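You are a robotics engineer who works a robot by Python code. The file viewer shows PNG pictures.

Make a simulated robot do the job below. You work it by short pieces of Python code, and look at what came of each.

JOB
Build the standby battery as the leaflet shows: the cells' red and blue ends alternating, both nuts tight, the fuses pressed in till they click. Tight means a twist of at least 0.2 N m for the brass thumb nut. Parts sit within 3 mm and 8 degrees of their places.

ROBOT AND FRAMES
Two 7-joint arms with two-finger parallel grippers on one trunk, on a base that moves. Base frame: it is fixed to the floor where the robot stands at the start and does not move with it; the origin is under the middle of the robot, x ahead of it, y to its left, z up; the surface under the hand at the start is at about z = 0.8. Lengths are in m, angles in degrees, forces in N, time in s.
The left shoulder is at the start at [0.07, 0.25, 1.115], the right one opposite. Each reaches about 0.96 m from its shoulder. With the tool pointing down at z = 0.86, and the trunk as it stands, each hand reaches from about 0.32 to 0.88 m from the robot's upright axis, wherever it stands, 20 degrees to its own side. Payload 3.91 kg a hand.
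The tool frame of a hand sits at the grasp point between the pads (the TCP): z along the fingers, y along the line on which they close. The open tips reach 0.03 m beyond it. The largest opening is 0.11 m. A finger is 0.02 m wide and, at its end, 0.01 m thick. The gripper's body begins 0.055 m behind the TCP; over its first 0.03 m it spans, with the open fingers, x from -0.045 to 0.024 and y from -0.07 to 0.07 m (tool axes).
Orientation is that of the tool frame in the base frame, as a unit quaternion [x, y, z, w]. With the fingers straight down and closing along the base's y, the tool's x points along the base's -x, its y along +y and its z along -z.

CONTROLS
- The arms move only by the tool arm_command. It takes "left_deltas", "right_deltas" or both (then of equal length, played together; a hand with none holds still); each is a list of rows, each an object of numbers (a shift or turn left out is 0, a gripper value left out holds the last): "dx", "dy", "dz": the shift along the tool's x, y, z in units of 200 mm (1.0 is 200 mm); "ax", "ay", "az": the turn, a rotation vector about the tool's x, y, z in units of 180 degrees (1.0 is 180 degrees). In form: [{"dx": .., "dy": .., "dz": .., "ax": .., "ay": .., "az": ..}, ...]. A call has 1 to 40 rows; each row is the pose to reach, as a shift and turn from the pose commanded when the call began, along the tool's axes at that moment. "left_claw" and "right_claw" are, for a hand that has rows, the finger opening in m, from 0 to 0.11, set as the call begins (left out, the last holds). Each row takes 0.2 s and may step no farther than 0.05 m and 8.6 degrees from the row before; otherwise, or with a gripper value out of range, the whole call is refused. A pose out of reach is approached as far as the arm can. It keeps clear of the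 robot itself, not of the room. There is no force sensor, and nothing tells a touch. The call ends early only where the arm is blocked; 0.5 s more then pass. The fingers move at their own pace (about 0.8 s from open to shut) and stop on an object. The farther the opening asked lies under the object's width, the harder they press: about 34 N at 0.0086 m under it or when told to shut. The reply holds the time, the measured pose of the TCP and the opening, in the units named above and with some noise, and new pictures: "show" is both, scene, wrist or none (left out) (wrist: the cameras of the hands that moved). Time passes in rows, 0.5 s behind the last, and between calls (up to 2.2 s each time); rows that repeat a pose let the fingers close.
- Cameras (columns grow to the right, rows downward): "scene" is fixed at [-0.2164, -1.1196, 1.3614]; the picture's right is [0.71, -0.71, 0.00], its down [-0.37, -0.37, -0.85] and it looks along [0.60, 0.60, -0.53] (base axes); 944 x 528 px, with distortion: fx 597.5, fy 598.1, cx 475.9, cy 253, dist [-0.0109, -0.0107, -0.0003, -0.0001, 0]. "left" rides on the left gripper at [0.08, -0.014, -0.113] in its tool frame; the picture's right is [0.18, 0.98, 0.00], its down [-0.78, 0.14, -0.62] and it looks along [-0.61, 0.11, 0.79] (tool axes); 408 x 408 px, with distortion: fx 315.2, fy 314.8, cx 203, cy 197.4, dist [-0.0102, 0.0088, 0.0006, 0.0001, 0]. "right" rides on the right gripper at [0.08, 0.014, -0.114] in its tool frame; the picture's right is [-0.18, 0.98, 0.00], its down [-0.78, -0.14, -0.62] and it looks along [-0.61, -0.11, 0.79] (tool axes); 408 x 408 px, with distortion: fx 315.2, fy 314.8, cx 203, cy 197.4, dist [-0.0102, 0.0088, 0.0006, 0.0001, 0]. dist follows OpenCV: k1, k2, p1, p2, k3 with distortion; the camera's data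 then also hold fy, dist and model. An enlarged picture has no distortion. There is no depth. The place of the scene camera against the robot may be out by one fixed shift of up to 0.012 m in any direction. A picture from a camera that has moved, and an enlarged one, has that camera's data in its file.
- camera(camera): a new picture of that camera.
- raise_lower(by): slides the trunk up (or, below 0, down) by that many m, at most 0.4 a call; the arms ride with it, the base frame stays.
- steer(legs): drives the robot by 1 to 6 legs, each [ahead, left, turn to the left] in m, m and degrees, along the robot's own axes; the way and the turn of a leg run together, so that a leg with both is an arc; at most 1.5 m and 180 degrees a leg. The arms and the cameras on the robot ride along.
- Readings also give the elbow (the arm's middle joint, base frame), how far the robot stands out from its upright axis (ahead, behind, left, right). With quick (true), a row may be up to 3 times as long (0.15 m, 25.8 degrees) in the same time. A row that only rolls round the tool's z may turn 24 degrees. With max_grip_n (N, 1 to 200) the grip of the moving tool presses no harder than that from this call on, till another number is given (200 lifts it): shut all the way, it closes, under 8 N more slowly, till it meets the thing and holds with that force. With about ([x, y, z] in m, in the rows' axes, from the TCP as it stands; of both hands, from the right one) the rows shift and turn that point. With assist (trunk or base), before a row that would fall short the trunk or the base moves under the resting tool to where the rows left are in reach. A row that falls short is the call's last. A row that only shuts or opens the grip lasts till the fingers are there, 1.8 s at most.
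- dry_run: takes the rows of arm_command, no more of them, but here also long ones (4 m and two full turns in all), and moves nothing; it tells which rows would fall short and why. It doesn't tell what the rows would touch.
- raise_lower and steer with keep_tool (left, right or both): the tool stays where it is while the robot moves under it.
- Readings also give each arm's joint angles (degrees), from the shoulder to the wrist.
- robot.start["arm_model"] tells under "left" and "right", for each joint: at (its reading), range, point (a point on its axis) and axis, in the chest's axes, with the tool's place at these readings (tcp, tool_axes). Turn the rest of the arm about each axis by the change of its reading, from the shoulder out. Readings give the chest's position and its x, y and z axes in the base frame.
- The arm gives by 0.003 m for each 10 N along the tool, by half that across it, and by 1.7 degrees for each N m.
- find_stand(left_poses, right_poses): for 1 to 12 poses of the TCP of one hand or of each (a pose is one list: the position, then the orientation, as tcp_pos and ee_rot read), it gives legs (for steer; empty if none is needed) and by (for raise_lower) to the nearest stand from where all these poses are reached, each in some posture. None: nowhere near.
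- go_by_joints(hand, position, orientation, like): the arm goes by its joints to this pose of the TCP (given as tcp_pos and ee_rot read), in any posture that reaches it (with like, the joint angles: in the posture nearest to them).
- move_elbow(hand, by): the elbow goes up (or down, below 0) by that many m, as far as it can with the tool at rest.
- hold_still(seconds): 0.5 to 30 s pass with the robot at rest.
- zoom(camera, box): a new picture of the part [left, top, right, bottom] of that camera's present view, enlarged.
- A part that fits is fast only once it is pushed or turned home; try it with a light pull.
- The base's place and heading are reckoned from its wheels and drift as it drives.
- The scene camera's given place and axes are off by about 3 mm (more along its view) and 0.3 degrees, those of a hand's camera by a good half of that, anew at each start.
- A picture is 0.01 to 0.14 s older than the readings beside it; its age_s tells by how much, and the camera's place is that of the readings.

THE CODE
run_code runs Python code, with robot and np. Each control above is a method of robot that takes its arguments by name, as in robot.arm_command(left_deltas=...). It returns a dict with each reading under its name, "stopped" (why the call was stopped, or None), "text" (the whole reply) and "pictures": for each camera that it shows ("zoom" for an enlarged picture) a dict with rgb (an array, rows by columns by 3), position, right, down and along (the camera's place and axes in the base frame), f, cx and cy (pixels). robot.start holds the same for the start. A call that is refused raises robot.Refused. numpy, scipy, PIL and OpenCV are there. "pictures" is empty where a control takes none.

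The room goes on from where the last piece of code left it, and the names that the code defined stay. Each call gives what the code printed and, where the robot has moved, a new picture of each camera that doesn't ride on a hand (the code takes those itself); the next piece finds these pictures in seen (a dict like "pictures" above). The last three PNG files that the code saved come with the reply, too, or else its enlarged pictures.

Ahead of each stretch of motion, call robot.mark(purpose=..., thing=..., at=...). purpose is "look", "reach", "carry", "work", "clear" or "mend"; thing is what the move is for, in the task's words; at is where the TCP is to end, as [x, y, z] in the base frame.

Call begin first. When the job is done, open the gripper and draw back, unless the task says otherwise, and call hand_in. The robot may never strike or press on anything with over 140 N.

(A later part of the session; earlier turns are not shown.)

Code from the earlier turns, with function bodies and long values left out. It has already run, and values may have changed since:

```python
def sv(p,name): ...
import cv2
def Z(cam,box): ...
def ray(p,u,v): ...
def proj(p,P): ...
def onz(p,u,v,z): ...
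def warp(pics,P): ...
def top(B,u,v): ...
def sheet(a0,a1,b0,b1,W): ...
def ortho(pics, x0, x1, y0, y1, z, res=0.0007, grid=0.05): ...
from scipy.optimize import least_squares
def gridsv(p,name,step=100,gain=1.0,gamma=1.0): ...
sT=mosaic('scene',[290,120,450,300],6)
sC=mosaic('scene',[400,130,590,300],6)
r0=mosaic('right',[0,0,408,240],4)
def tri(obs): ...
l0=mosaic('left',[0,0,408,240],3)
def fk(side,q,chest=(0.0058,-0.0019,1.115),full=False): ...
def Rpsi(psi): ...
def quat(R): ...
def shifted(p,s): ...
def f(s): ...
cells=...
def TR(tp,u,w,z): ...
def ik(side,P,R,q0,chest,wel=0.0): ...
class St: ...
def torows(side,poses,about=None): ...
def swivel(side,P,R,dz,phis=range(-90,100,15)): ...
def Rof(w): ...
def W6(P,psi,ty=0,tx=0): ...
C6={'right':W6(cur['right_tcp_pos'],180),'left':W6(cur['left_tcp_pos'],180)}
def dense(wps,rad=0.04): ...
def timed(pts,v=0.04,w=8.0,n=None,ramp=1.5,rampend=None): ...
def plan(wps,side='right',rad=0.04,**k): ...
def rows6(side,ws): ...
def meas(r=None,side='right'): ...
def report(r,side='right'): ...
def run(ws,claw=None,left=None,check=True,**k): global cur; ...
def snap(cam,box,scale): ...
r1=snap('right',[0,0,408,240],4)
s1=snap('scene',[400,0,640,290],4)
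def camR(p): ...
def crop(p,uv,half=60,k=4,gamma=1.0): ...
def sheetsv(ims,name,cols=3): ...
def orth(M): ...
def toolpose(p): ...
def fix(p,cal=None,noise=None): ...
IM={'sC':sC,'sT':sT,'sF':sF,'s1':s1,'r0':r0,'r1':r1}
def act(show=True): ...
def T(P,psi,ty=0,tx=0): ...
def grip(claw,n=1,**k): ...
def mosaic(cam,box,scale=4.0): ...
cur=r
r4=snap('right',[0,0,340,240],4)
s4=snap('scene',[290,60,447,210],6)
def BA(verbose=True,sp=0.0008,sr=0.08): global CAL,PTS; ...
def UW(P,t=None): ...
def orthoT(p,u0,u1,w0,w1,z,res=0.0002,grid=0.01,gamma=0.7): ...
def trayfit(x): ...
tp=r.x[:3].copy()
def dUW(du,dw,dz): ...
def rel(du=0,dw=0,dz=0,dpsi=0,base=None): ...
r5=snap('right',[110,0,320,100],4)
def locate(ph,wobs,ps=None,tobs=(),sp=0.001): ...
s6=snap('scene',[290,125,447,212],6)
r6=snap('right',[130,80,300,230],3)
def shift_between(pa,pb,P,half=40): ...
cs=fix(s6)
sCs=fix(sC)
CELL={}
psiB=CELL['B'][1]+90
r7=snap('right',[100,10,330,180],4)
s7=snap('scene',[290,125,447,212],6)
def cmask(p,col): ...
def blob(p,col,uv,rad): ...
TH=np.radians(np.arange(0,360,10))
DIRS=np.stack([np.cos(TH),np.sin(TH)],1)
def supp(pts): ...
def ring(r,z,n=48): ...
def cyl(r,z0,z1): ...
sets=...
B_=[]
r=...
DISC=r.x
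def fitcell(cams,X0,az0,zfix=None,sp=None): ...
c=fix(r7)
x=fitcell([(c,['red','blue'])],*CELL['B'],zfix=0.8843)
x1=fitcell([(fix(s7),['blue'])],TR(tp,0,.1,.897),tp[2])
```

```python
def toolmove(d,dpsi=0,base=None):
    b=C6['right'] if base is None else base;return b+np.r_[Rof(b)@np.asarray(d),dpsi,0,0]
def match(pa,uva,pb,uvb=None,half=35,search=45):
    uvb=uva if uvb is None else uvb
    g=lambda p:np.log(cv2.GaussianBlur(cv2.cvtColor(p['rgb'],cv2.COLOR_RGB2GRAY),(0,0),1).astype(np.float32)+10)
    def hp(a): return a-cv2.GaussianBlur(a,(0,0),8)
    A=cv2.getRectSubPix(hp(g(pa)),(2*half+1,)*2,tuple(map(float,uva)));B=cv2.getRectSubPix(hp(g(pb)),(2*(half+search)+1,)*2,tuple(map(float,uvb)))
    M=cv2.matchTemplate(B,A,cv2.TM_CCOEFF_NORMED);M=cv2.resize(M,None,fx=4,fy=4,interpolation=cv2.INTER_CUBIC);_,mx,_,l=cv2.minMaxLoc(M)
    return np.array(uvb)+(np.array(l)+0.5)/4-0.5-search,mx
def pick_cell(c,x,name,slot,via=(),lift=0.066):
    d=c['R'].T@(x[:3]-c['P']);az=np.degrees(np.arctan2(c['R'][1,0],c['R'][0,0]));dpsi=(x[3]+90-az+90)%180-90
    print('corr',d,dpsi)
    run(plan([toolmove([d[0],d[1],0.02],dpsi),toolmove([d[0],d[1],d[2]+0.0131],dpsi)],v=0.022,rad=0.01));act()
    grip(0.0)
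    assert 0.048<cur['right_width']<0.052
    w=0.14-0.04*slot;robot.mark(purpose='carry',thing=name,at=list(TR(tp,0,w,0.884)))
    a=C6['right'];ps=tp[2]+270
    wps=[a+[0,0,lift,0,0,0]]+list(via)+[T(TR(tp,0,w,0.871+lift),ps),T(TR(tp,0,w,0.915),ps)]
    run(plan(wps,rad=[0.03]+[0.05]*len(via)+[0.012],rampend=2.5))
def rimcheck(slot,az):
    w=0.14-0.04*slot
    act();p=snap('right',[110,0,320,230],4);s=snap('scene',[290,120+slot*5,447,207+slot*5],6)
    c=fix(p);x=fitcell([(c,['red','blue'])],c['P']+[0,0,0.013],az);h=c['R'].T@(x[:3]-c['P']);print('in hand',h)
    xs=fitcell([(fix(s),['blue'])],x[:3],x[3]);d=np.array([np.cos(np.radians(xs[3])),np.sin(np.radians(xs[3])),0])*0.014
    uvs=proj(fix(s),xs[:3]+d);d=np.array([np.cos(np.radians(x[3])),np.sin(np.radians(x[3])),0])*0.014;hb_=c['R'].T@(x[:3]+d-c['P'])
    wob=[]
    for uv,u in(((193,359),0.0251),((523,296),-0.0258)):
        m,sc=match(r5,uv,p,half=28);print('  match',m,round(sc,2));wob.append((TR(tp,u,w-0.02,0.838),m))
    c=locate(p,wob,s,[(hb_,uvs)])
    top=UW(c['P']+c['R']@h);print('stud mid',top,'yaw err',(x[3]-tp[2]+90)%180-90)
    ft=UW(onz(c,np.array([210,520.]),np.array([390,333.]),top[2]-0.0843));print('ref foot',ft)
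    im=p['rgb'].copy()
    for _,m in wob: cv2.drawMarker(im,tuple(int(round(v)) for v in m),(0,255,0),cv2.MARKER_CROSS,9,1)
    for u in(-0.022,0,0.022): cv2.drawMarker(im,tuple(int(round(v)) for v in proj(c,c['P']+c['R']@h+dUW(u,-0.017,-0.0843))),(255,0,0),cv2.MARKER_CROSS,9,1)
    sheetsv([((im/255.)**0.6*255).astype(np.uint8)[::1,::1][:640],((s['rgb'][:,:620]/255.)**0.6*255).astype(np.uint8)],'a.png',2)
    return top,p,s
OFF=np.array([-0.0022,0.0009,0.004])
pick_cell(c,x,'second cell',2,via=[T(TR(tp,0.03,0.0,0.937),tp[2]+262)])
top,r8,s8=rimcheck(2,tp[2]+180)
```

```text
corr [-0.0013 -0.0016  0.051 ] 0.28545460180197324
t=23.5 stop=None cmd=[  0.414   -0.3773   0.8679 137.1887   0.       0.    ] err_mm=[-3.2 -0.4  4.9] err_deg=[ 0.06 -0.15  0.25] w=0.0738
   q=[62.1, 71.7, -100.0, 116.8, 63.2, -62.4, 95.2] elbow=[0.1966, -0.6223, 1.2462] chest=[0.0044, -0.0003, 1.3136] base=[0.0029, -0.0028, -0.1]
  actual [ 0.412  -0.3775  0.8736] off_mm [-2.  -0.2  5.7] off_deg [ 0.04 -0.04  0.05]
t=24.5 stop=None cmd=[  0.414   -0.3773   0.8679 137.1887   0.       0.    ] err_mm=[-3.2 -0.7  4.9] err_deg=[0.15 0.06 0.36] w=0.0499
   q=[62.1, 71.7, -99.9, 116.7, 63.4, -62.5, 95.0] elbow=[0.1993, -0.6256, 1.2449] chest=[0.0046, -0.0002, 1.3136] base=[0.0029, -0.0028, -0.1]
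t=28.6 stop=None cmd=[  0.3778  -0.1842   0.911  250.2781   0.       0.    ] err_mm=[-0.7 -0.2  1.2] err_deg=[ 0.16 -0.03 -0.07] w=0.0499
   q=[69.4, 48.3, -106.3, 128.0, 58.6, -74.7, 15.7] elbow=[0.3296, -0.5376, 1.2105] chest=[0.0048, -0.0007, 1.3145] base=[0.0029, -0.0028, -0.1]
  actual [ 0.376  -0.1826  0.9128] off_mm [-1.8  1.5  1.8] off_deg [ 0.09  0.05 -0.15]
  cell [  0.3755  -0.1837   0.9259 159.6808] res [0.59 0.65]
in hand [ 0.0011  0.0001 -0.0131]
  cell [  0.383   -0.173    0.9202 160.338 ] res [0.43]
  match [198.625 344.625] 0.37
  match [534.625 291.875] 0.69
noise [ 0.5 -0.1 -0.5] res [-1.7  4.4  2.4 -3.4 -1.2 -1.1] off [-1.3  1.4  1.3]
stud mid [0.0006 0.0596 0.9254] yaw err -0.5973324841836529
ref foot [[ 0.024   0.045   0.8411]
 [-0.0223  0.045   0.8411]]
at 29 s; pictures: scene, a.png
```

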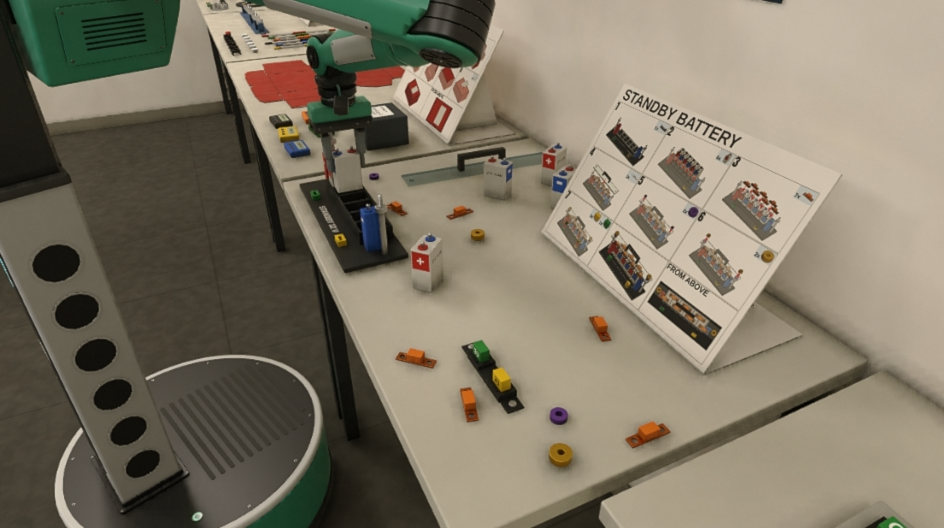

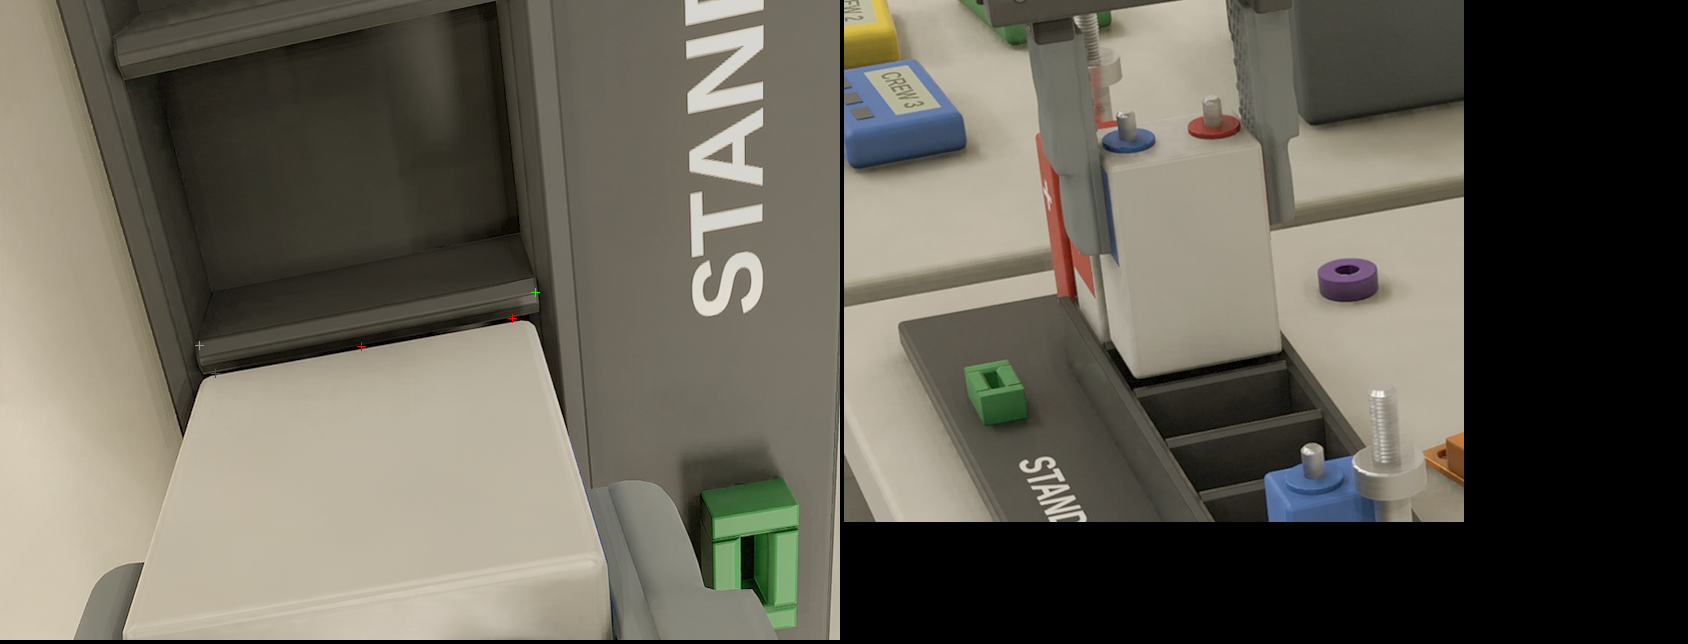

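```python
def seat_cell(slot,du,dw,dz,az,name):
    w=0.14-0.04*slot
    run(plan([rel(du,dw,-0.003),rel(du,dw,dz)],v=0.009,rad=0.003));act()
    s=snap('scene',[290,120+slot*5,447,207+slot*5],6)
    x=fitcell([(fix(s),['blue'])],TR(tp,0,w,0.8975),az,zfix=0.8975)
    d=np.array([np.cos(np.radians(x[3])),np.sin(np.radians(x[3])),0])*0.014;b=UW(x[:3]+d);print('blue stud if seated',b)
    gridsv(s,'b.png',gamma=0.6)
    assert abs(b[1]-w)<0.004, 'not seated?'
    robot.mark(purpose='clear',thing=name,at=list(TR(tp,0,w,0.96)))
    run([rel(0,0,0.002)],claw=0.074,check=False)
    return s
def to_cell(k,psi,name,via=(),ty=0,zl=0.075):
    P=CELL[k][0];robot.mark(purpose='reach',thing=name,at=[P[0],P[1],0.871])
    run(plan([rel(0,0,zl)]+list(via)+[T([P[0],P[1],0.96],psi,ty),T([P[0],P[1],0.935],psi,ty)],rad=[0.025]+[0.05]*len(via)+[0.025]));act()
    p=snap('right',[100,10,330,180],4);c=fix(p);x=fitcell([(c,['red','blue'])],*CELL[k]);print(c['R'].T@(x[:3]-c['P']));return p,c,x
s9=seat_cell(2,-0.0002,0.0006,-0.0305,tp[2]+180,'second cell')
r10,c,x=to_cell('D',CELL['D'][1]+270,'third cell')
r10=snap('right',[0,0,408,240],3);gridsv(r10,'a.png')
```

```text
t=29.9 stop=None cmd=[  0.3778  -0.1835   0.8805 250.2781   0.       0.    ] err_mm=[-0.5  2.1  3. ] err_deg=[ 0.07 -0.09  0.09] w=0.0499
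   q=[66.6, 47.1, -107.3, 125.2, 55.5, -72.8, 15.6] elbow=[0.3304, -0.5306, 1.1956] chest=[0.0051, -0.0008, 1.3146] base=[0.0029, -0.0028, -0.1]
  actual [ 0.3763 -0.1811  0.8844] off_mm [-1.5  2.5  3.9] off_deg [ 0.08 -0.06 -0.13]
  cell [  0.3764  -0.1815   0.8975 167.6018] res [0.65]
blue stud if seated [-0.0137  0.0601  0.8975]
t=30.6 stop=None cmd=[  0.3778  -0.1835   0.8825 250.2781   0.       0.    ] err_mm=[-1.9  1.5  2.9] err_deg=[0.   0.   0.09] w=0.0742
   q=[66.7, 47.2, -107.2, 125.4, 55.6, -73.0, 15.7] elbow=[0.3282, -0.5327, 1.1946] chest=[0.0051, -0.001, 1.3144] base=[0.0029, -0.0028, -0.1]
t=33.5 stop=None cmd=[  0.626   -0.3618   0.931  197.4974   0.       0.    ] err_mm=[-3.9  1.6 -0.9] err_deg=[ 0.    0.   -0.12] w=0.0742
   q=[73.6, 51.6, -94.4, 86.0, 80.5, -72.1, 18.8] elbow=[0.3233, -0.551, 1.2384] chest=[0.0045, -0.0001, 1.3158] base=[0.0029, -0.0028, -0.1]
  actual [ 0.6229 -0.3588  0.9321] off_mm [-3.1  3.   1.1] off_deg [-0.11  0.1  -0.12]
  cell [  0.6231  -0.3603   0.8862 -72.5756] res [0.22 0.2 ]
[ 0.0002 -0.0014  0.0459]
at 33 s; pictures: scene, b.png, a.png
```

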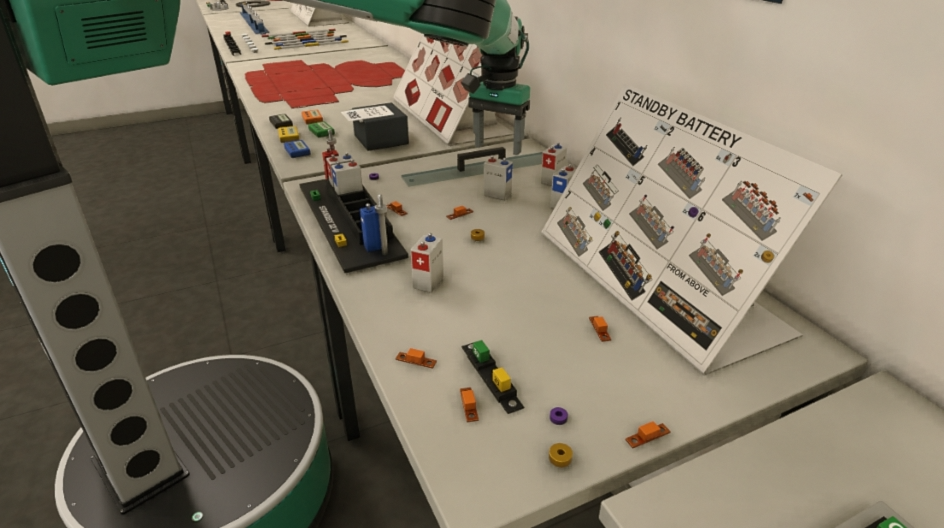

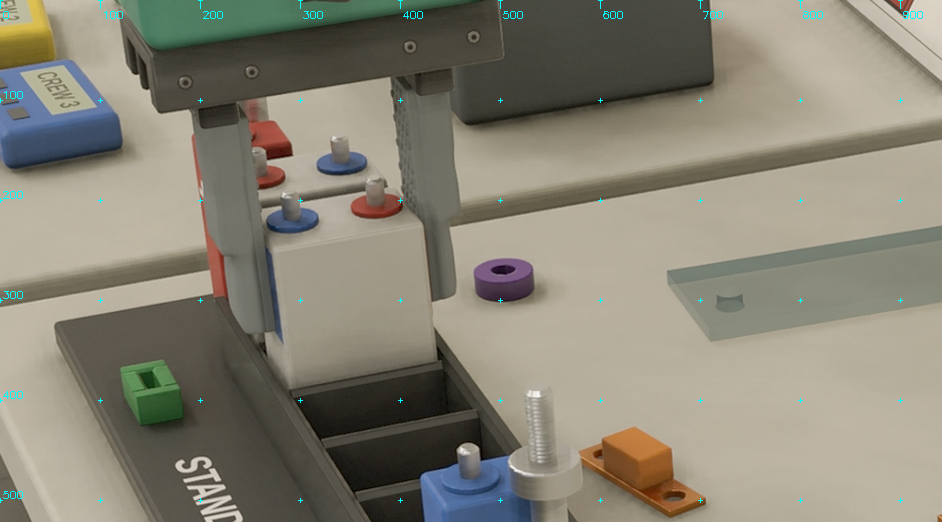

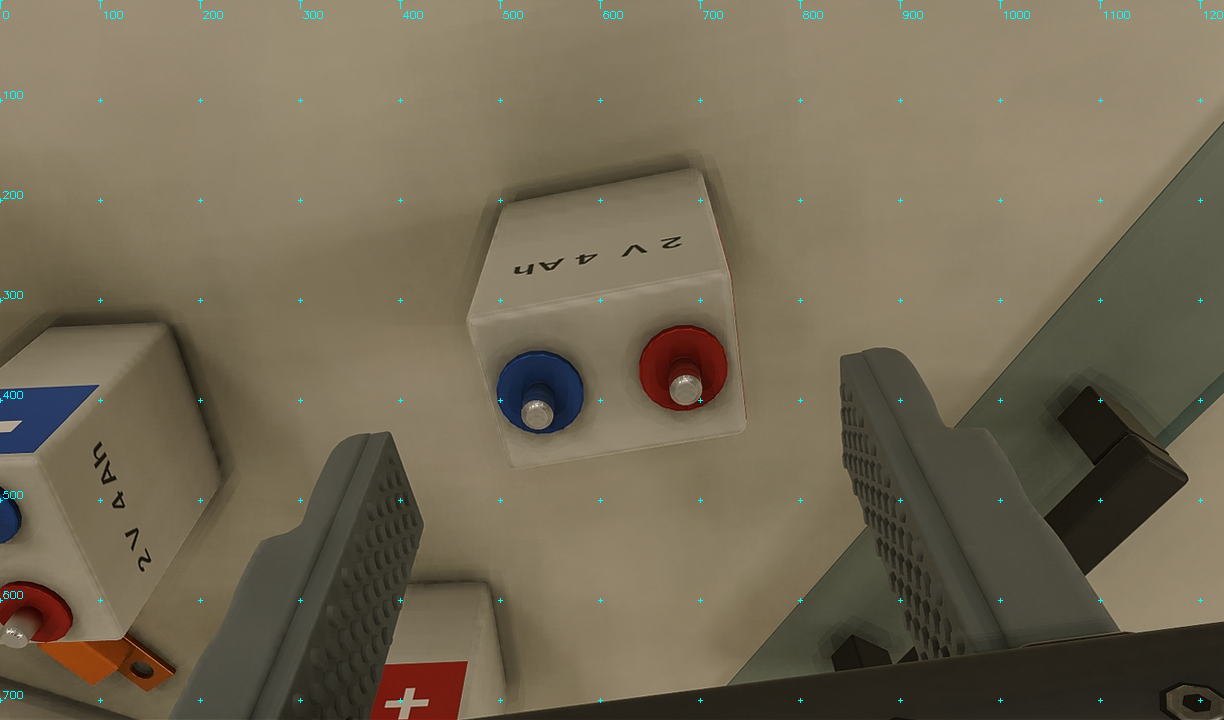

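```python
def rimcheck(slot,az):
    w=0.14-0.04*slot
    act();p=snap('right',[110,0,320,230],4);s=snap('scene',[290,120+slot*5,447,207+slot*5],6)
    c=fix(p);x=fitcell([(c,['red','blue'])],c['P']+[0,0,0.013],az);h=c['R'].T@(x[:3]-c['P']);print('in hand',h)
    xs=fitcell([(fix(s),['blue'])],x[:3],x[3]);d=np.array([np.cos(np.radians(xs[3])),np.sin(np.radians(xs[3])),0])*0.014
    uvs=proj(fix(s),xs[:3]+d);d=np.array([np.cos(np.radians(x[3])),np.sin(np.radians(x[3])),0])*0.014;hb_=c['R'].T@(x[:3]+d-c['P'])
    wob=[]
    for uv,u in(((535,292),-0.0258),):
        m,sc=match(r8,uv,p,half=24);print('  match',m,round(sc,2));wob.append((TR(tp,u,w-0.02,0.838),m))
    c=locate(p,wob,s,[(hb_,uvs)])
    top=UW(c['P']+c['R']@h);print('stud mid',top,'yaw err',(x[3]-tp[2]+90)%180-90)
    im=p['rgb'].copy()
    for _,m in wob: cv2.drawMarker(im,tuple(int(round(v)) for v in m),(0,255,0),cv2.MARKER_CROSS,9,1)
    cv2.drawMarker(im,tuple(int(round(v)) for v in proj(c,TR(tp,.0251,w-.02,.838))),(0,255,255),cv2.MARKER_CROSS,9,1)
    for u in(-0.022,0,0.022): cv2.drawMarker(im,tuple(int(round(v)) for v in proj(c,c['P']+c['R']@h+dUW(u,-0.017,-0.0843))),(255,0,0),cv2.MARKER_CROSS,9,1)
    sheetsv([((im/255.)**0.6*255).astype(np.uint8)[:522,:700],((s['rgb'][:,:700]/255.)**0.6*255).astype(np.uint8)],'a.png',2)
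    return top,p,s
print('L7',onz(fix(r10),143,668,0.8025),UW(onz(fix(r10),143,668,0.8025)))
OFF=np.array([-0.0017,0.0015,0.002])
pick_cell(c,x,'third cell',3,via=[T(TR(tp,0.05,0.0,0.937),tp[2]+265)])
top,r11,s11=rimcheck(3,tp[2])
```

```text
L7 [ 0.7845 -0.5047  0.8025] [ 0.4934 -0.1046  0.8025]
corr [ 0.0002 -0.0014  0.0459] 0.04316370878791531
t=34.9 stop=None cmd=[  0.6263  -0.3632   0.872  197.5405   0.       0.    ] err_mm=[-3.2  0.2  3.5] err_deg=[-0.11 -0.02  0.07] w=0.0742
   q=[70.0, 49.0, -96.5, 80.8, 79.5, -66.7, 17.2] elbow=[0.3289, -0.5364, 1.2149] chest=[0.0042, -0.0007, 1.3147] base=[0.0029, -0.0028, -0.1]
  actual [ 0.6245 -0.3622  0.8752] off_mm [-1.7  1.   3.2] off_deg [-0.08 -0.07  0.01]
t=35.9 stop=None cmd=[  0.6263  -0.3632   0.872  197.5405   0.       0.    ] err_mm=[-3.3  0.1  3.3] err_deg=[-0.13  0.1   0.07] w=0.05
   q=[70.0, 48.9, -96.5, 80.6, 79.5, -66.9, 17.2] elbow=[0.3315, -0.5379, 1.218] chest=[0.004, -0.0007, 1.3147] base=[0.0029, -0.0028, -0.1]
t=38.6 stop=None cmd=[  0.3638  -0.2224   0.913  250.2781   0.       0.    ] err_mm=[-0.6  0.3  4.6] err_deg=[ 0.07 -0.09 -0.07] w=0.05
   q=[69.0, 55.7, -106.4, 131.5, 57.4, -73.9, 12.2] elbow=[0.2943, -0.5719, 1.2226] chest=[0.0044, -0.0006, 1.3112] base=[0.0029, -0.0028, -0.1]
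  actual [ 0.3632 -0.2226  0.9169] off_mm [-0.6 -0.2  3.9] off_deg [-0.01 -0.08 -0.3 ]
  cell [  0.3629  -0.2233   0.9272 -20.0793] res [0.49 0.6 ]
in hand [ 0.0007 -0.     -0.0102]
  cell [  0.3666  -0.2177   0.925  -12.021 ] res [0.33]
  match [534.875 289.125] 0.96
noise [-0.9  0.3  1.3] res [ 1.  -0.  -0.9  0.3] off [-1.5  0.   5.2]
stud mid [0.0007 0.018  0.9284] yaw err -0.3574146554845328
at 39 s; pictures: scene, a.png
```

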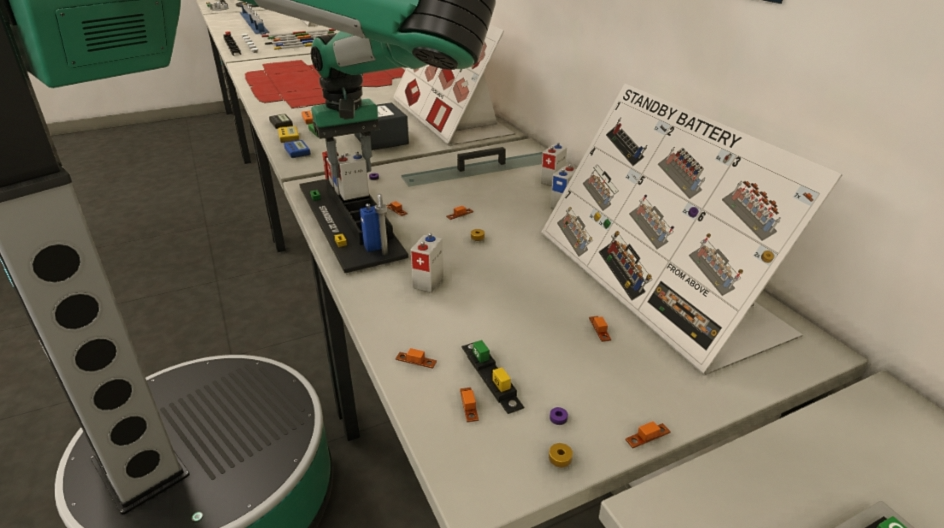

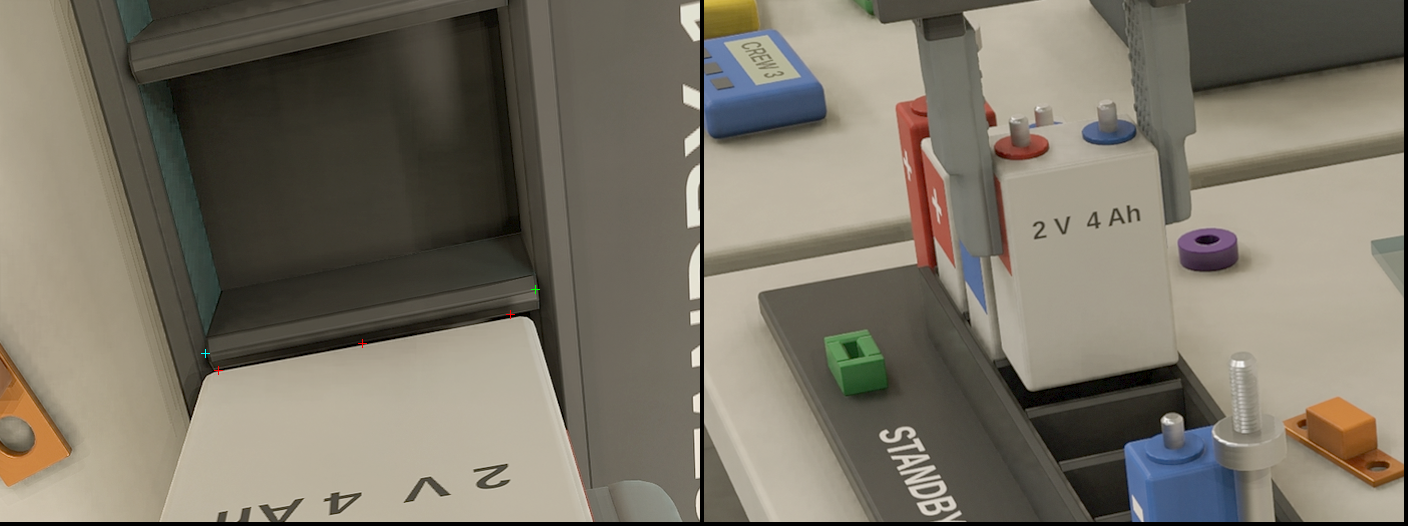

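```python
s12=seat_cell(3,-0.0008,0.0018,-0.032,tp[2],'third cell')
OFF=np.array([-0.0028,0.002,0.001])
r13,c,x=to_cell('E',CELL['E'][1]+90,'fourth cell')
r13=snap('right',[0,0,408,240],3);gridsv(r13,'a.png')
```

```text
t=39.9 stop=None cmd=[  0.3636  -0.2205   0.881  250.2781   0.       0.    ] err_mm=[-1.1  1.3  5.1] err_deg=[ 0.04 -0.25  0.09] w=0.05
   q=[65.8, 54.2, -107.4, 128.4, 53.9, -71.6, 12.2] elbow=[0.2942, -0.5617, 1.2027] chest=[0.0033, -0.0002, 1.3129] base=[0.0029, -0.0028, -0.1]
  actual [ 0.3626 -0.2189  0.887 ] off_mm [-1.   1.6  6. ] off_deg [ 0.13 -0.18 -0.04]
  cell [  0.3613  -0.2208   0.8975 -19.4305] res [0.43]
blue stud if seated [0.0133 0.0199 0.8975]
t=40.6 stop=None cmd=[  0.3636  -0.2205   0.883  250.2781   0.       0.    ] err_mm=[-3.9  0.2  1.7] err_deg=[ 0.13 -0.19  0.09] w=0.0739
   q=[65.7, 54.1, -107.5, 128.4, 53.7, -71.5, 12.3] elbow=[0.2935, -0.5641, 1.2061] chest=[0.0042, -0.0004, 1.3132] base=[0.0029, -0.0028, -0.1]
t=45.7 stop=None cmd=[ 0.7624 -0.4021  0.934  99.7937  0.      0.    ] err_mm=[-2.   2.1  0.6] err_deg=[ 0.22  0.26 -0.14] w=0.0739
   q=[73.3, 33.4, -85.9, 44.8, 83.8, -76.5, 91.9] elbow=[0.4018, -0.4555, 1.2181] chest=[0.005, -0.0002, 1.316] base=[0.0029, -0.0028, -0.1]
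  actual [ 0.7612 -0.4004  0.936 ] off_mm [-1.2  1.7  2. ] off_deg [ 0.12  0.17 -0.19]
  cell [ 0.7592 -0.4014  0.8854 10.2463] res [0.21 0.2 ]
[-0.0008 -0.002   0.0507]
at 46 s; pictures: scene, b.png, a.png
```

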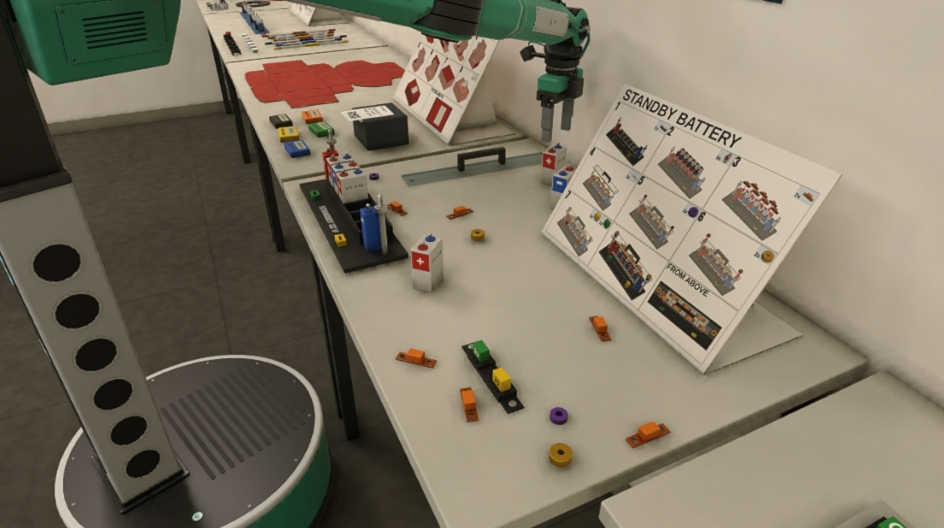

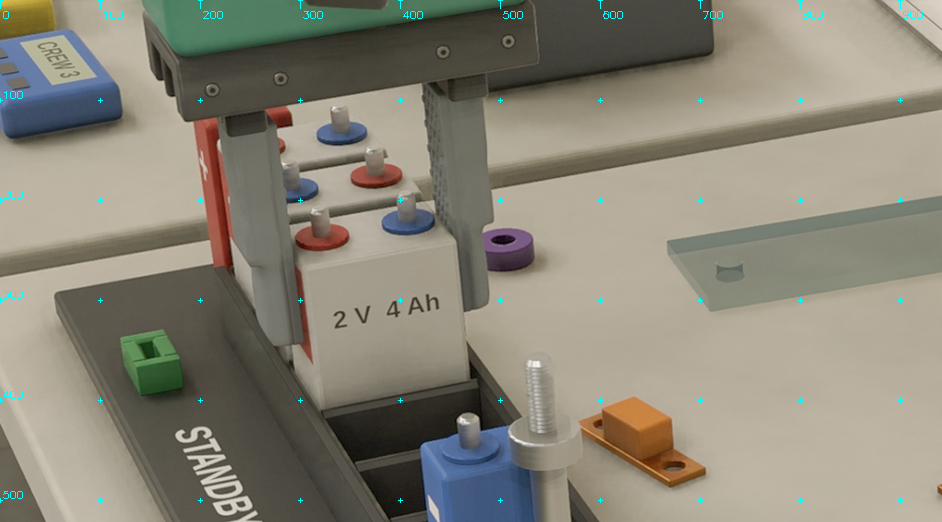

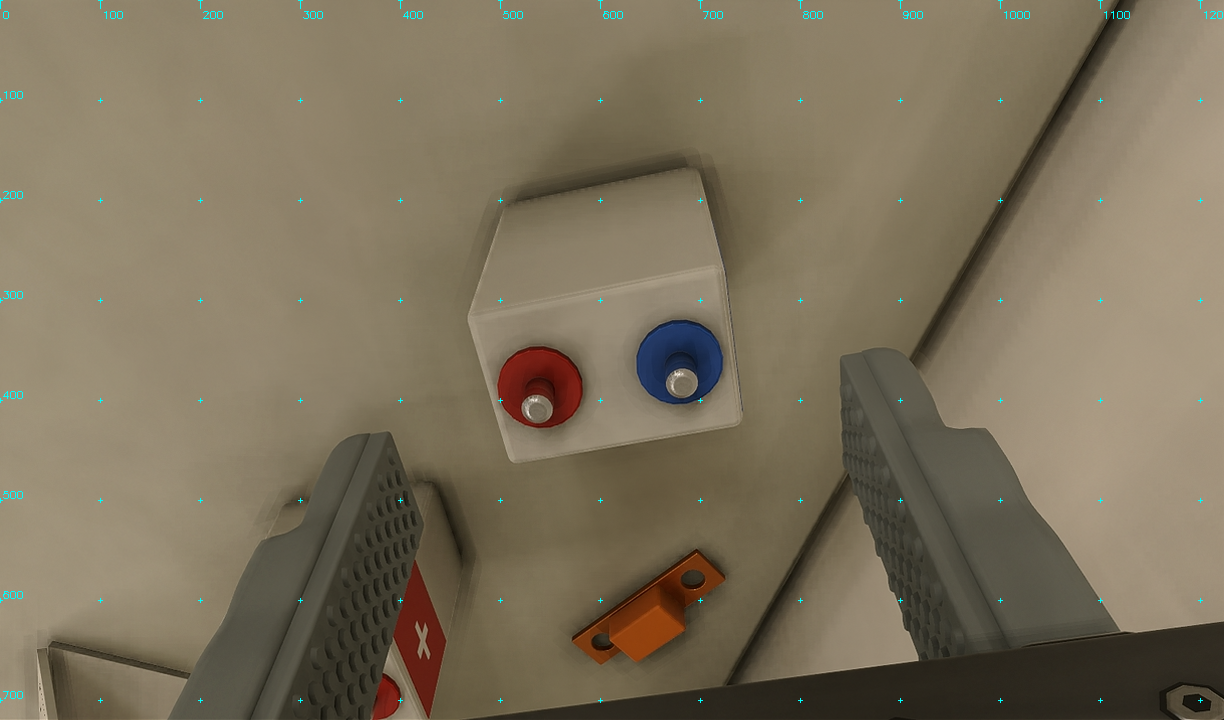

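```python
c13=fix(r13)
print('table back edge',UW(onz(c13,np.array([1105,722.]),np.array([0,690.]),0.8)))
L7=onz(c13,np.array([603,693.]),np.array([640,578.]),0.8025);print('L7',L7,UW(L7),np.degrees(np.arctan2(*(L7[1]-L7[0])[1::-1])))
print('leaflet foot',UW(onz(c13,np.array([38,50,190.]),np.array([650,643,676.]),0.803)),UW(PTS['leaf']))
print('E',UW(x[:3]),'F',UW(CELL['F'][0]))
# leaflet's upper left corner: on the ray of the scene camera, at the w of its foot
s14=snap('scene',[520,0,677,130],6);gridsv(s14,'a.png')
cs=fix(s1);d=ray(cs,901,335)
for wv in (-0.2,-0.206,-0.212):
    t=(wv-UW(cs['position'])[1])/(UW(cs['position']+d)[1]-UW(cs['position'])[1]);print(UW(cs['position']+t*d),cs['position']+t*d)
print(UW(onz(fix(r0),np.array([929,908.]),np.array([547,922.]),0.805)))
for z in (0.9,0.92,0.94,0.96): print(z,UW(onz(fix(r0),908,922,z)))
```

```text
table back edge [[ 0.5215  0.0726  0.8   ]
 [ 0.5239 -0.1516  0.8   ]]
L7 [[ 0.7548 -0.5329  0.8025]
 [ 0.7846 -0.5066  0.8025]] [[ 0.4749 -0.1412  0.8025]
 [ 0.4942 -0.1063  0.8025]] 41.400948632028886
leaflet foot [[ 0.2906 -0.2097  0.803 ]
 [ 0.2947 -0.2049  0.803 ]
 [ 0.3416 -0.2049  0.803 ]] [ 0.2915 -0.2061  0.8048]
E [ 0.4347 -0.0159  0.8854] F [ 0.3923 -0.1245  0.8843]
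[ 0.4472 -0.2     1.0614] [ 0.7088 -0.5789  1.0614]
[ 0.4423 -0.206   1.0635] [ 0.7021 -0.5829  1.0635]
[ 0.4373 -0.212   1.0657] [ 0.6955 -0.5869  1.0657]
[[ 0.2914 -0.2062  0.805 ]
 [ 0.4839 -0.1739  0.805 ]]
0.9 [ 0.3955 -0.198   0.9   ]
0.92 [ 0.3769 -0.2031  0.92  ]
0.94 [ 0.3583 -0.2082  0.94  ]
0.96 [ 0.3397 -0.2133  0.96  ]
at 46 s; pictures: a.png
```

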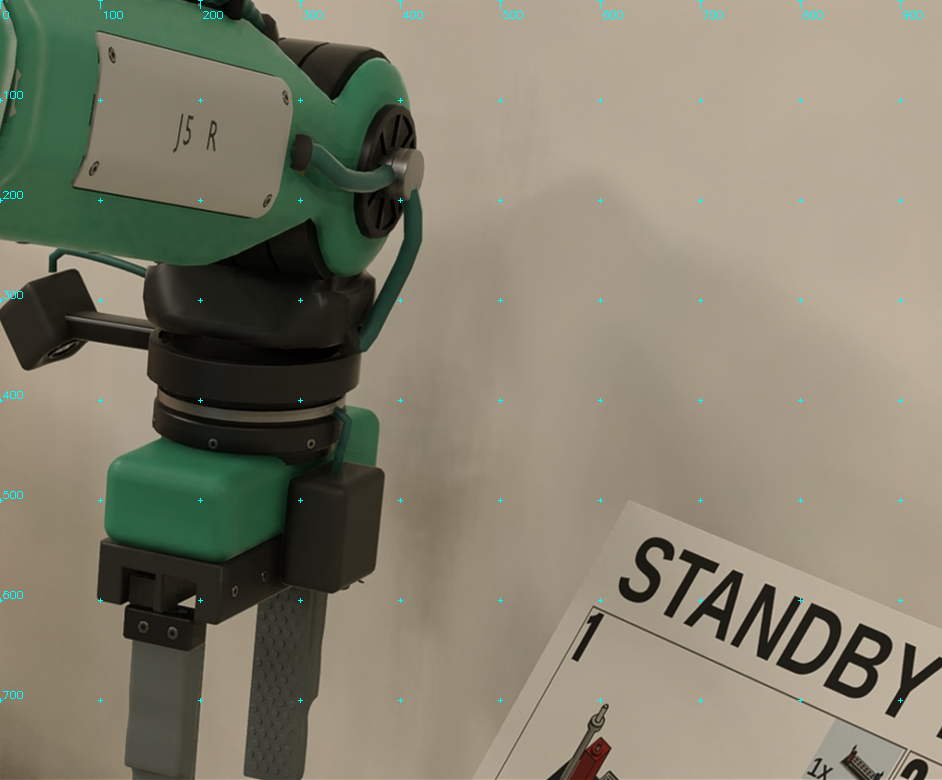

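```python
sheetsv([crop(l0,(535,340),70,4,.6)],'b.png',1)
for uv in [(547,304),(540,316),(535,338)]: print(uv,UW(onz(l0,*uv,0.0)),UW(onz(l0,*uv,0.08)))
print('cover leg by left cam',UW(onz(l0,205,233,0.806)),UW(onz(l0,241,256,0.806)),'by right',UW(onz(fix(r10),1088,386,0.806)))
OFF=np.array([-0.0014,0.0007,0.0035])
pick_cell(c,x,'fourth cell',4,via=[T(TR(tp,0.33,0.0,0.94),125),T(TR(tp,0.06,-0.03,0.94),tp[2]+265)])
top,r15,s15=rimcheck(4,tp[2]+180)
```

```text
(547, 304) [0.5143 0.3494 0.    ] [0.4851 0.3387 0.08  ]
(540, 316) [0.5331 0.3489 0.    ] [0.5026 0.3382 0.08  ]
(535, 338) [0.5631 0.357  0.    ] [0.5307 0.3458 0.08  ]
cover leg by left cam [0.2631 0.1082 0.806 ] [0.265  0.1235 0.806 ] by right [0.265  0.1088 0.806 ]
corr [-0.0008 -0.002   0.0507] 0.6395796168687298
t=47.3 stop=None cmd=[  0.7605  -0.4032   0.8702 100.4333   0.       0.    ] err_mm=[-4.3  3.3  1.7] err_deg=[-0.01  0.16 -0.29] w=0.0739
   q=[68.2, 29.2, -84.6, 36.7, 82.9, -71.6, 87.3] elbow=[0.4014, -0.4259, 1.1841] chest=[0.0052, 0.0001, 1.316] base=[0.0029, -0.0028, -0.1]
  actual [ 0.7573 -0.4014  0.8725] off_mm [-3.3  1.8  2.2] off_deg [ 0.1   0.3  -0.17]
t=48.4 stop=None cmd=[  0.7605  -0.4032   0.8702 100.4333   0.       0.    ] err_mm=[-2.2  2.1  1.2] err_deg=[-0.01  0.16 -0.13] w=0.0499
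   q=[68.2, 29.4, -84.5, 36.9, 82.8, -71.6, 87.4] elbow=[0.404, -0.4282, 1.1861] chest=[0.0054, -0.0, 1.316] base=[0.0029, -0.0028, -0.1]
t=54.1 stop=None cmd=[  0.35    -0.2593   0.9115 250.2781   0.       0.    ] err_mm=[-0.2 -0.2  1.2] err_deg=[ 0.09  0.07 -0.23] w=0.0499
   q=[67.1, 62.2, -106.6, 132.7, 55.7, -71.8, 7.7] elbow=[0.2542, -0.5968, 1.2322] chest=[0.0046, -0.0017, 1.3149] base=[0.0029, -0.0028, -0.1]
  actual [ 0.3476 -0.2578  0.9138] off_mm [-2.4  1.5  2.3] off_deg [ 0.11  0.15 -0.16]
  cell [  0.3479  -0.257    0.9268 159.8449] res [0.67 0.72]
in hand [-0.0009  0.     -0.0129]
  cell [  0.3539  -0.2498   0.9229 158.2459] res [0.45]
  match [527.875 291.625] 0.88
noise [ 0.6 -0.9  0.3] res [ 0.8 -0.  -1.1  0.1] off [-1.8  0.6  2.6]
stud mid [-0.0003 -0.0193  0.9271] yaw err -0.43324842825882115
at 54 s; pictures: scene, b.png, a.png
```

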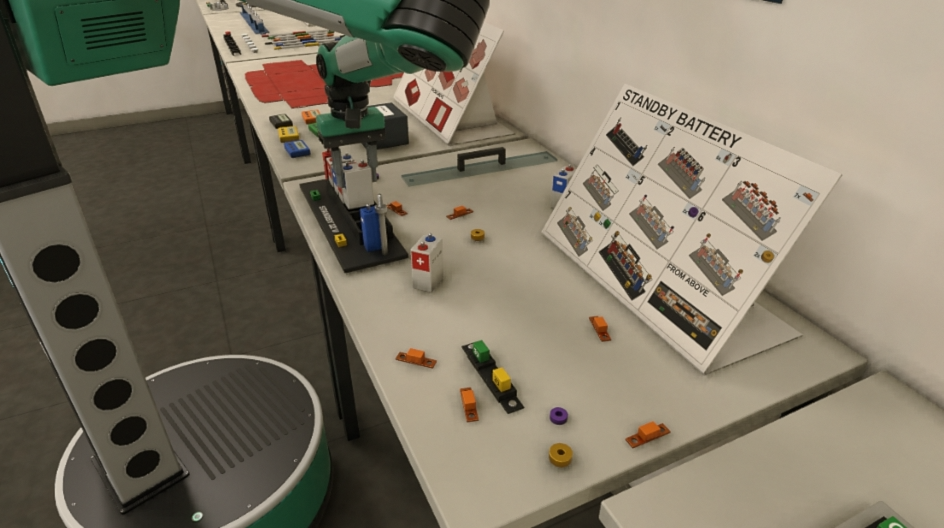

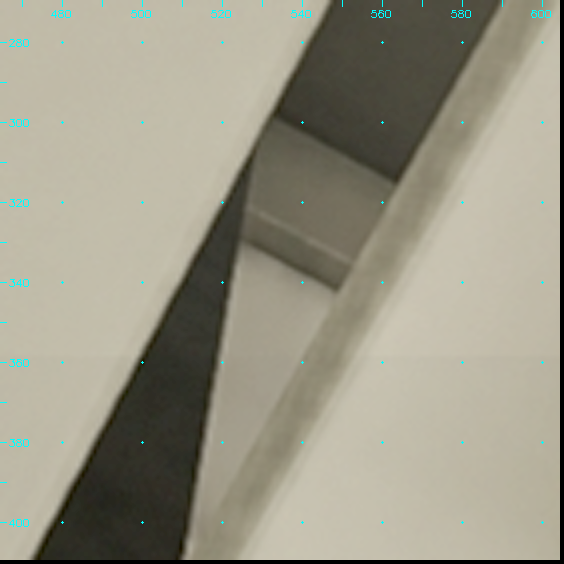

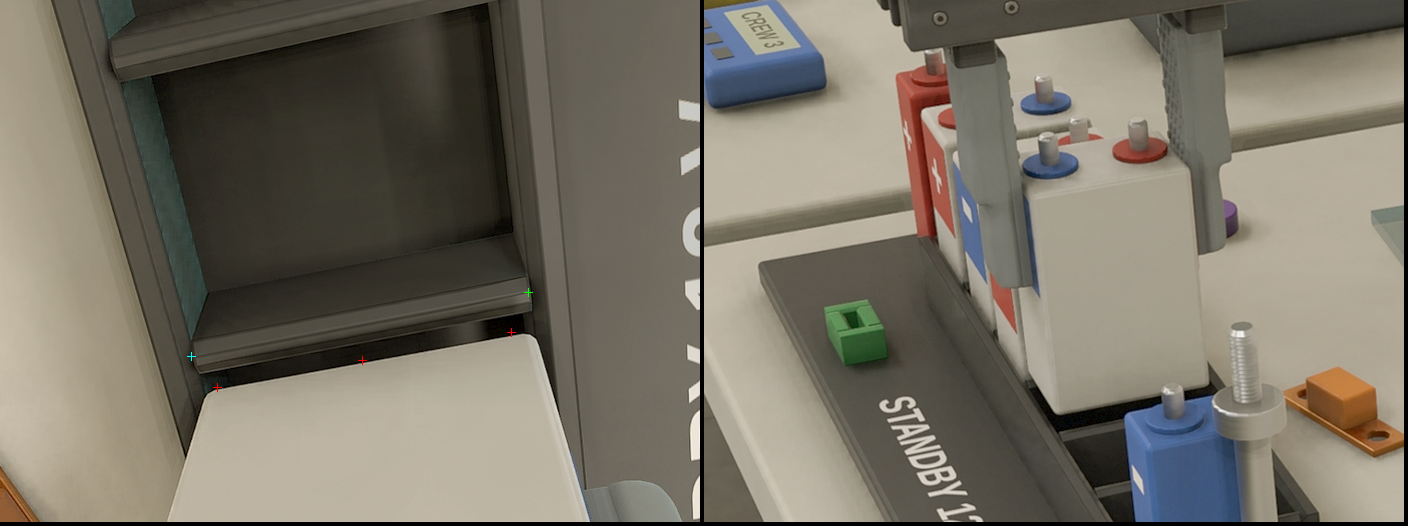

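```python
s16=seat_cell(4,0.0002,-0.0008,-0.0315,tp[2]+180,'fourth cell')
OFF=np.array([-0.002,0.002,0.002])
r17,c,x=to_cell('F',CELL['F'][1]+270,'fifth cell',via=[T(TR(tp,0.27,-0.07,0.965),125)])
r17=snap('right',[0,0,408,240],3);gridsv(r17,'a.png')
```

```text
t=55.4 stop=None cmd=[  0.3499  -0.2601   0.88   250.2781   0.       0.    ] err_mm=[-3.1  2.2  3.5] err_deg=[-0.09 -0.07 -0.23] w=0.0499
   q=[64.0, 60.6, -107.5, 129.6, 52.2, -69.5, 8.1] elbow=[0.2603, -0.589, 1.2163] chest=[0.0033, -0.0006, 1.3161] base=[0.0029, -0.0028, -0.1]
  actual [ 0.3479 -0.2583  0.885 ] off_mm [-2.   1.8  5. ] off_deg [-0.17 -0.13 -0.32]
  cell [  0.3492  -0.2545   0.8975 174.6428] res [0.56]
blue stud if seated [-0.0144 -0.0194  0.8975]
t=56.1 stop=None cmd=[  0.3499  -0.2601   0.882  250.2781   0.       0.    ] err_mm=[-1.6  1.3  2.5] err_deg=[-0.25 -0.04 -0.23] w=0.074
   q=[63.9, 60.7, -107.6, 129.6, 52.0, -69.5, 8.1] elbow=[0.2587, -0.5895, 1.2175] chest=[0.0047, -0.0011, 1.3157] base=[0.0029, -0.0028, -0.1]
t=61.2 stop=None cmd=[ 0.6846 -0.4913  0.933  99.8582  0.      0.    ] err_mm=[-1.7  0.9  2.6] err_deg=[-0.1   0.24 -0.04] w=0.074
   q=[72.4, 50.5, -88.5, 62.4, 85.5, -74.0, 92.6] elbow=[0.3248, -0.5461, 1.2316] chest=[0.0057, -0.0011, 1.3132] base=[0.0029, -0.0028, -0.1]
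  actual [ 0.6822 -0.4896  0.9359] off_mm [-2.4  1.7  2.9] off_deg [-0.17  0.22 -0.13]
  cell [   0.6827   -0.4887    0.8852 -170.1831] res [0.21 0.16]
[0.001  0.0009 0.0507]
at 61 s; pictures: scene, b.png, a.png
```

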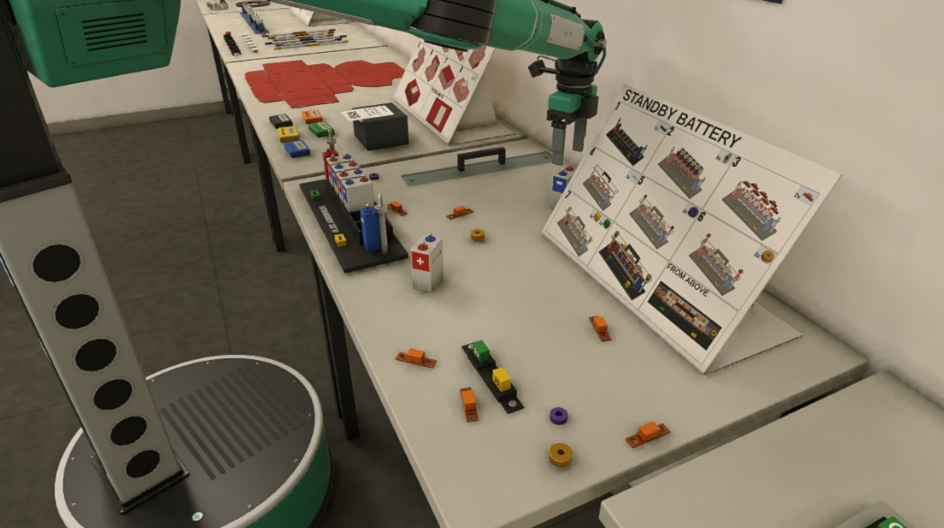

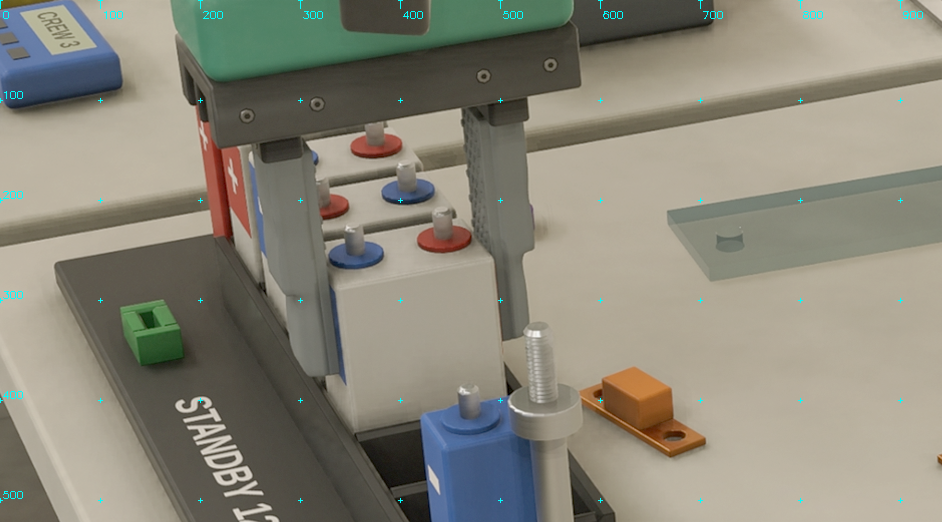

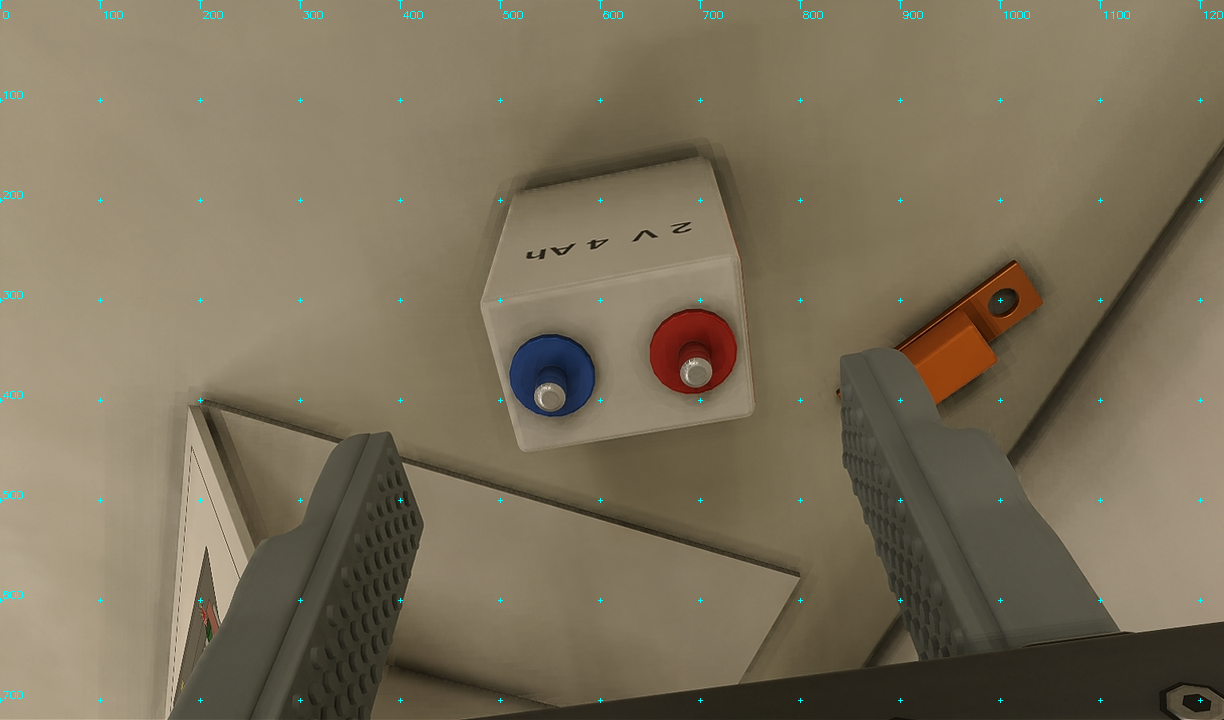

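```python
print(UW(onz(fix(r17),np.array([1002,799,1215,870.]),np.array([302,575,150,662.]),0.8025)))
OFF=np.array([-0.0016,0.0007,0.0033])
pick_cell(c,x,'fifth cell',5,via=[T(TR(tp,0.29,-0.09,0.94),118),T(TR(tp,0.085,-0.075,0.94),tp[2]+265),T(TR(tp,0.012,-0.073,0.938),tp[2]+270)])
top,r18,s18=rimcheck(5,tp[2])
```

```text
[[ 0.4932 -0.1052  0.8025]
 [ 0.4825 -0.2053  0.8025]
 [ 0.5204 -0.056   0.8025]
 [ 0.5227 -0.2316  0.8025]]
corr [0.001  0.0009 0.0507] 0.09163707921200626
t=62.7 stop=None cmd=[ 0.6853 -0.4902  0.8692 99.9498  0.      0.    ] err_mm=[-1.5  2.   1.9] err_deg=[-0.1   0.24 -0.13] w=0.074
   q=[66.8, 46.4, -87.8, 55.6, 84.7, -68.9, 90.0] elbow=[0.3361, -0.5281, 1.2015] chest=[0.0059, -0.001, 1.3132] base=[0.0029, -0.0028, -0.1]
  actual [ 0.6841 -0.4875  0.8732] off_mm [-1.2  2.7  4. ] off_deg [-0.16  0.23 -0.19]
t=64.3 stop=None cmd=[ 0.6853 -0.4902  0.8692 99.9498  0.      0.    ] err_mm=[-3.4  2.8  3.1] err_deg=[-0.03  0.32 -0.13] w=0.0497
   q=[67.5, 46.6, -89.3, 55.7, 85.9, -68.4, 90.1] elbow=[0.336, -0.5274, 1.2018] chest=[0.0058, -0.0012, 1.3125] base=[0.0029, -0.0028, -0.1]
t=70.1 stop=None cmd=[  0.3367  -0.2969   0.9117 250.2781   0.       0.    ] err_mm=[-3.2  0.3  0.2] err_deg=[ 0.19  0.13 -0.23] w=0.0497
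   q=[65.0, 69.3, -106.0, 133.9, 54.4, -69.4, 2.5] elbow=[0.214, -0.6171, 1.2434] chest=[0.0042, -0.0001, 1.3151] base=[0.0029, -0.0028, -0.1]
  actual [ 0.3349 -0.2972  0.9112] off_mm [-1.8 -0.3 -0.5] off_deg [ 0.1  -0.01 -0.41]
  cell [  0.3351  -0.2966   0.9253 -20.3025] res [0.55 0.55]
in hand [-0.0007 -0.     -0.0141]
  cell [  0.338   -0.2891   0.9222 -19.3502] res [0.35]
  match [520.125 297.375] 0.9
noise [-1.5  1.4  0.3] res [ 1.   0.2 -0.7 -0.1] off [-3.3  1.1 -0.2]
stud mid [-0.0017 -0.0595  0.9256] yaw err -0.5806735058789627
at 70 s; pictures: scene, a.png
```

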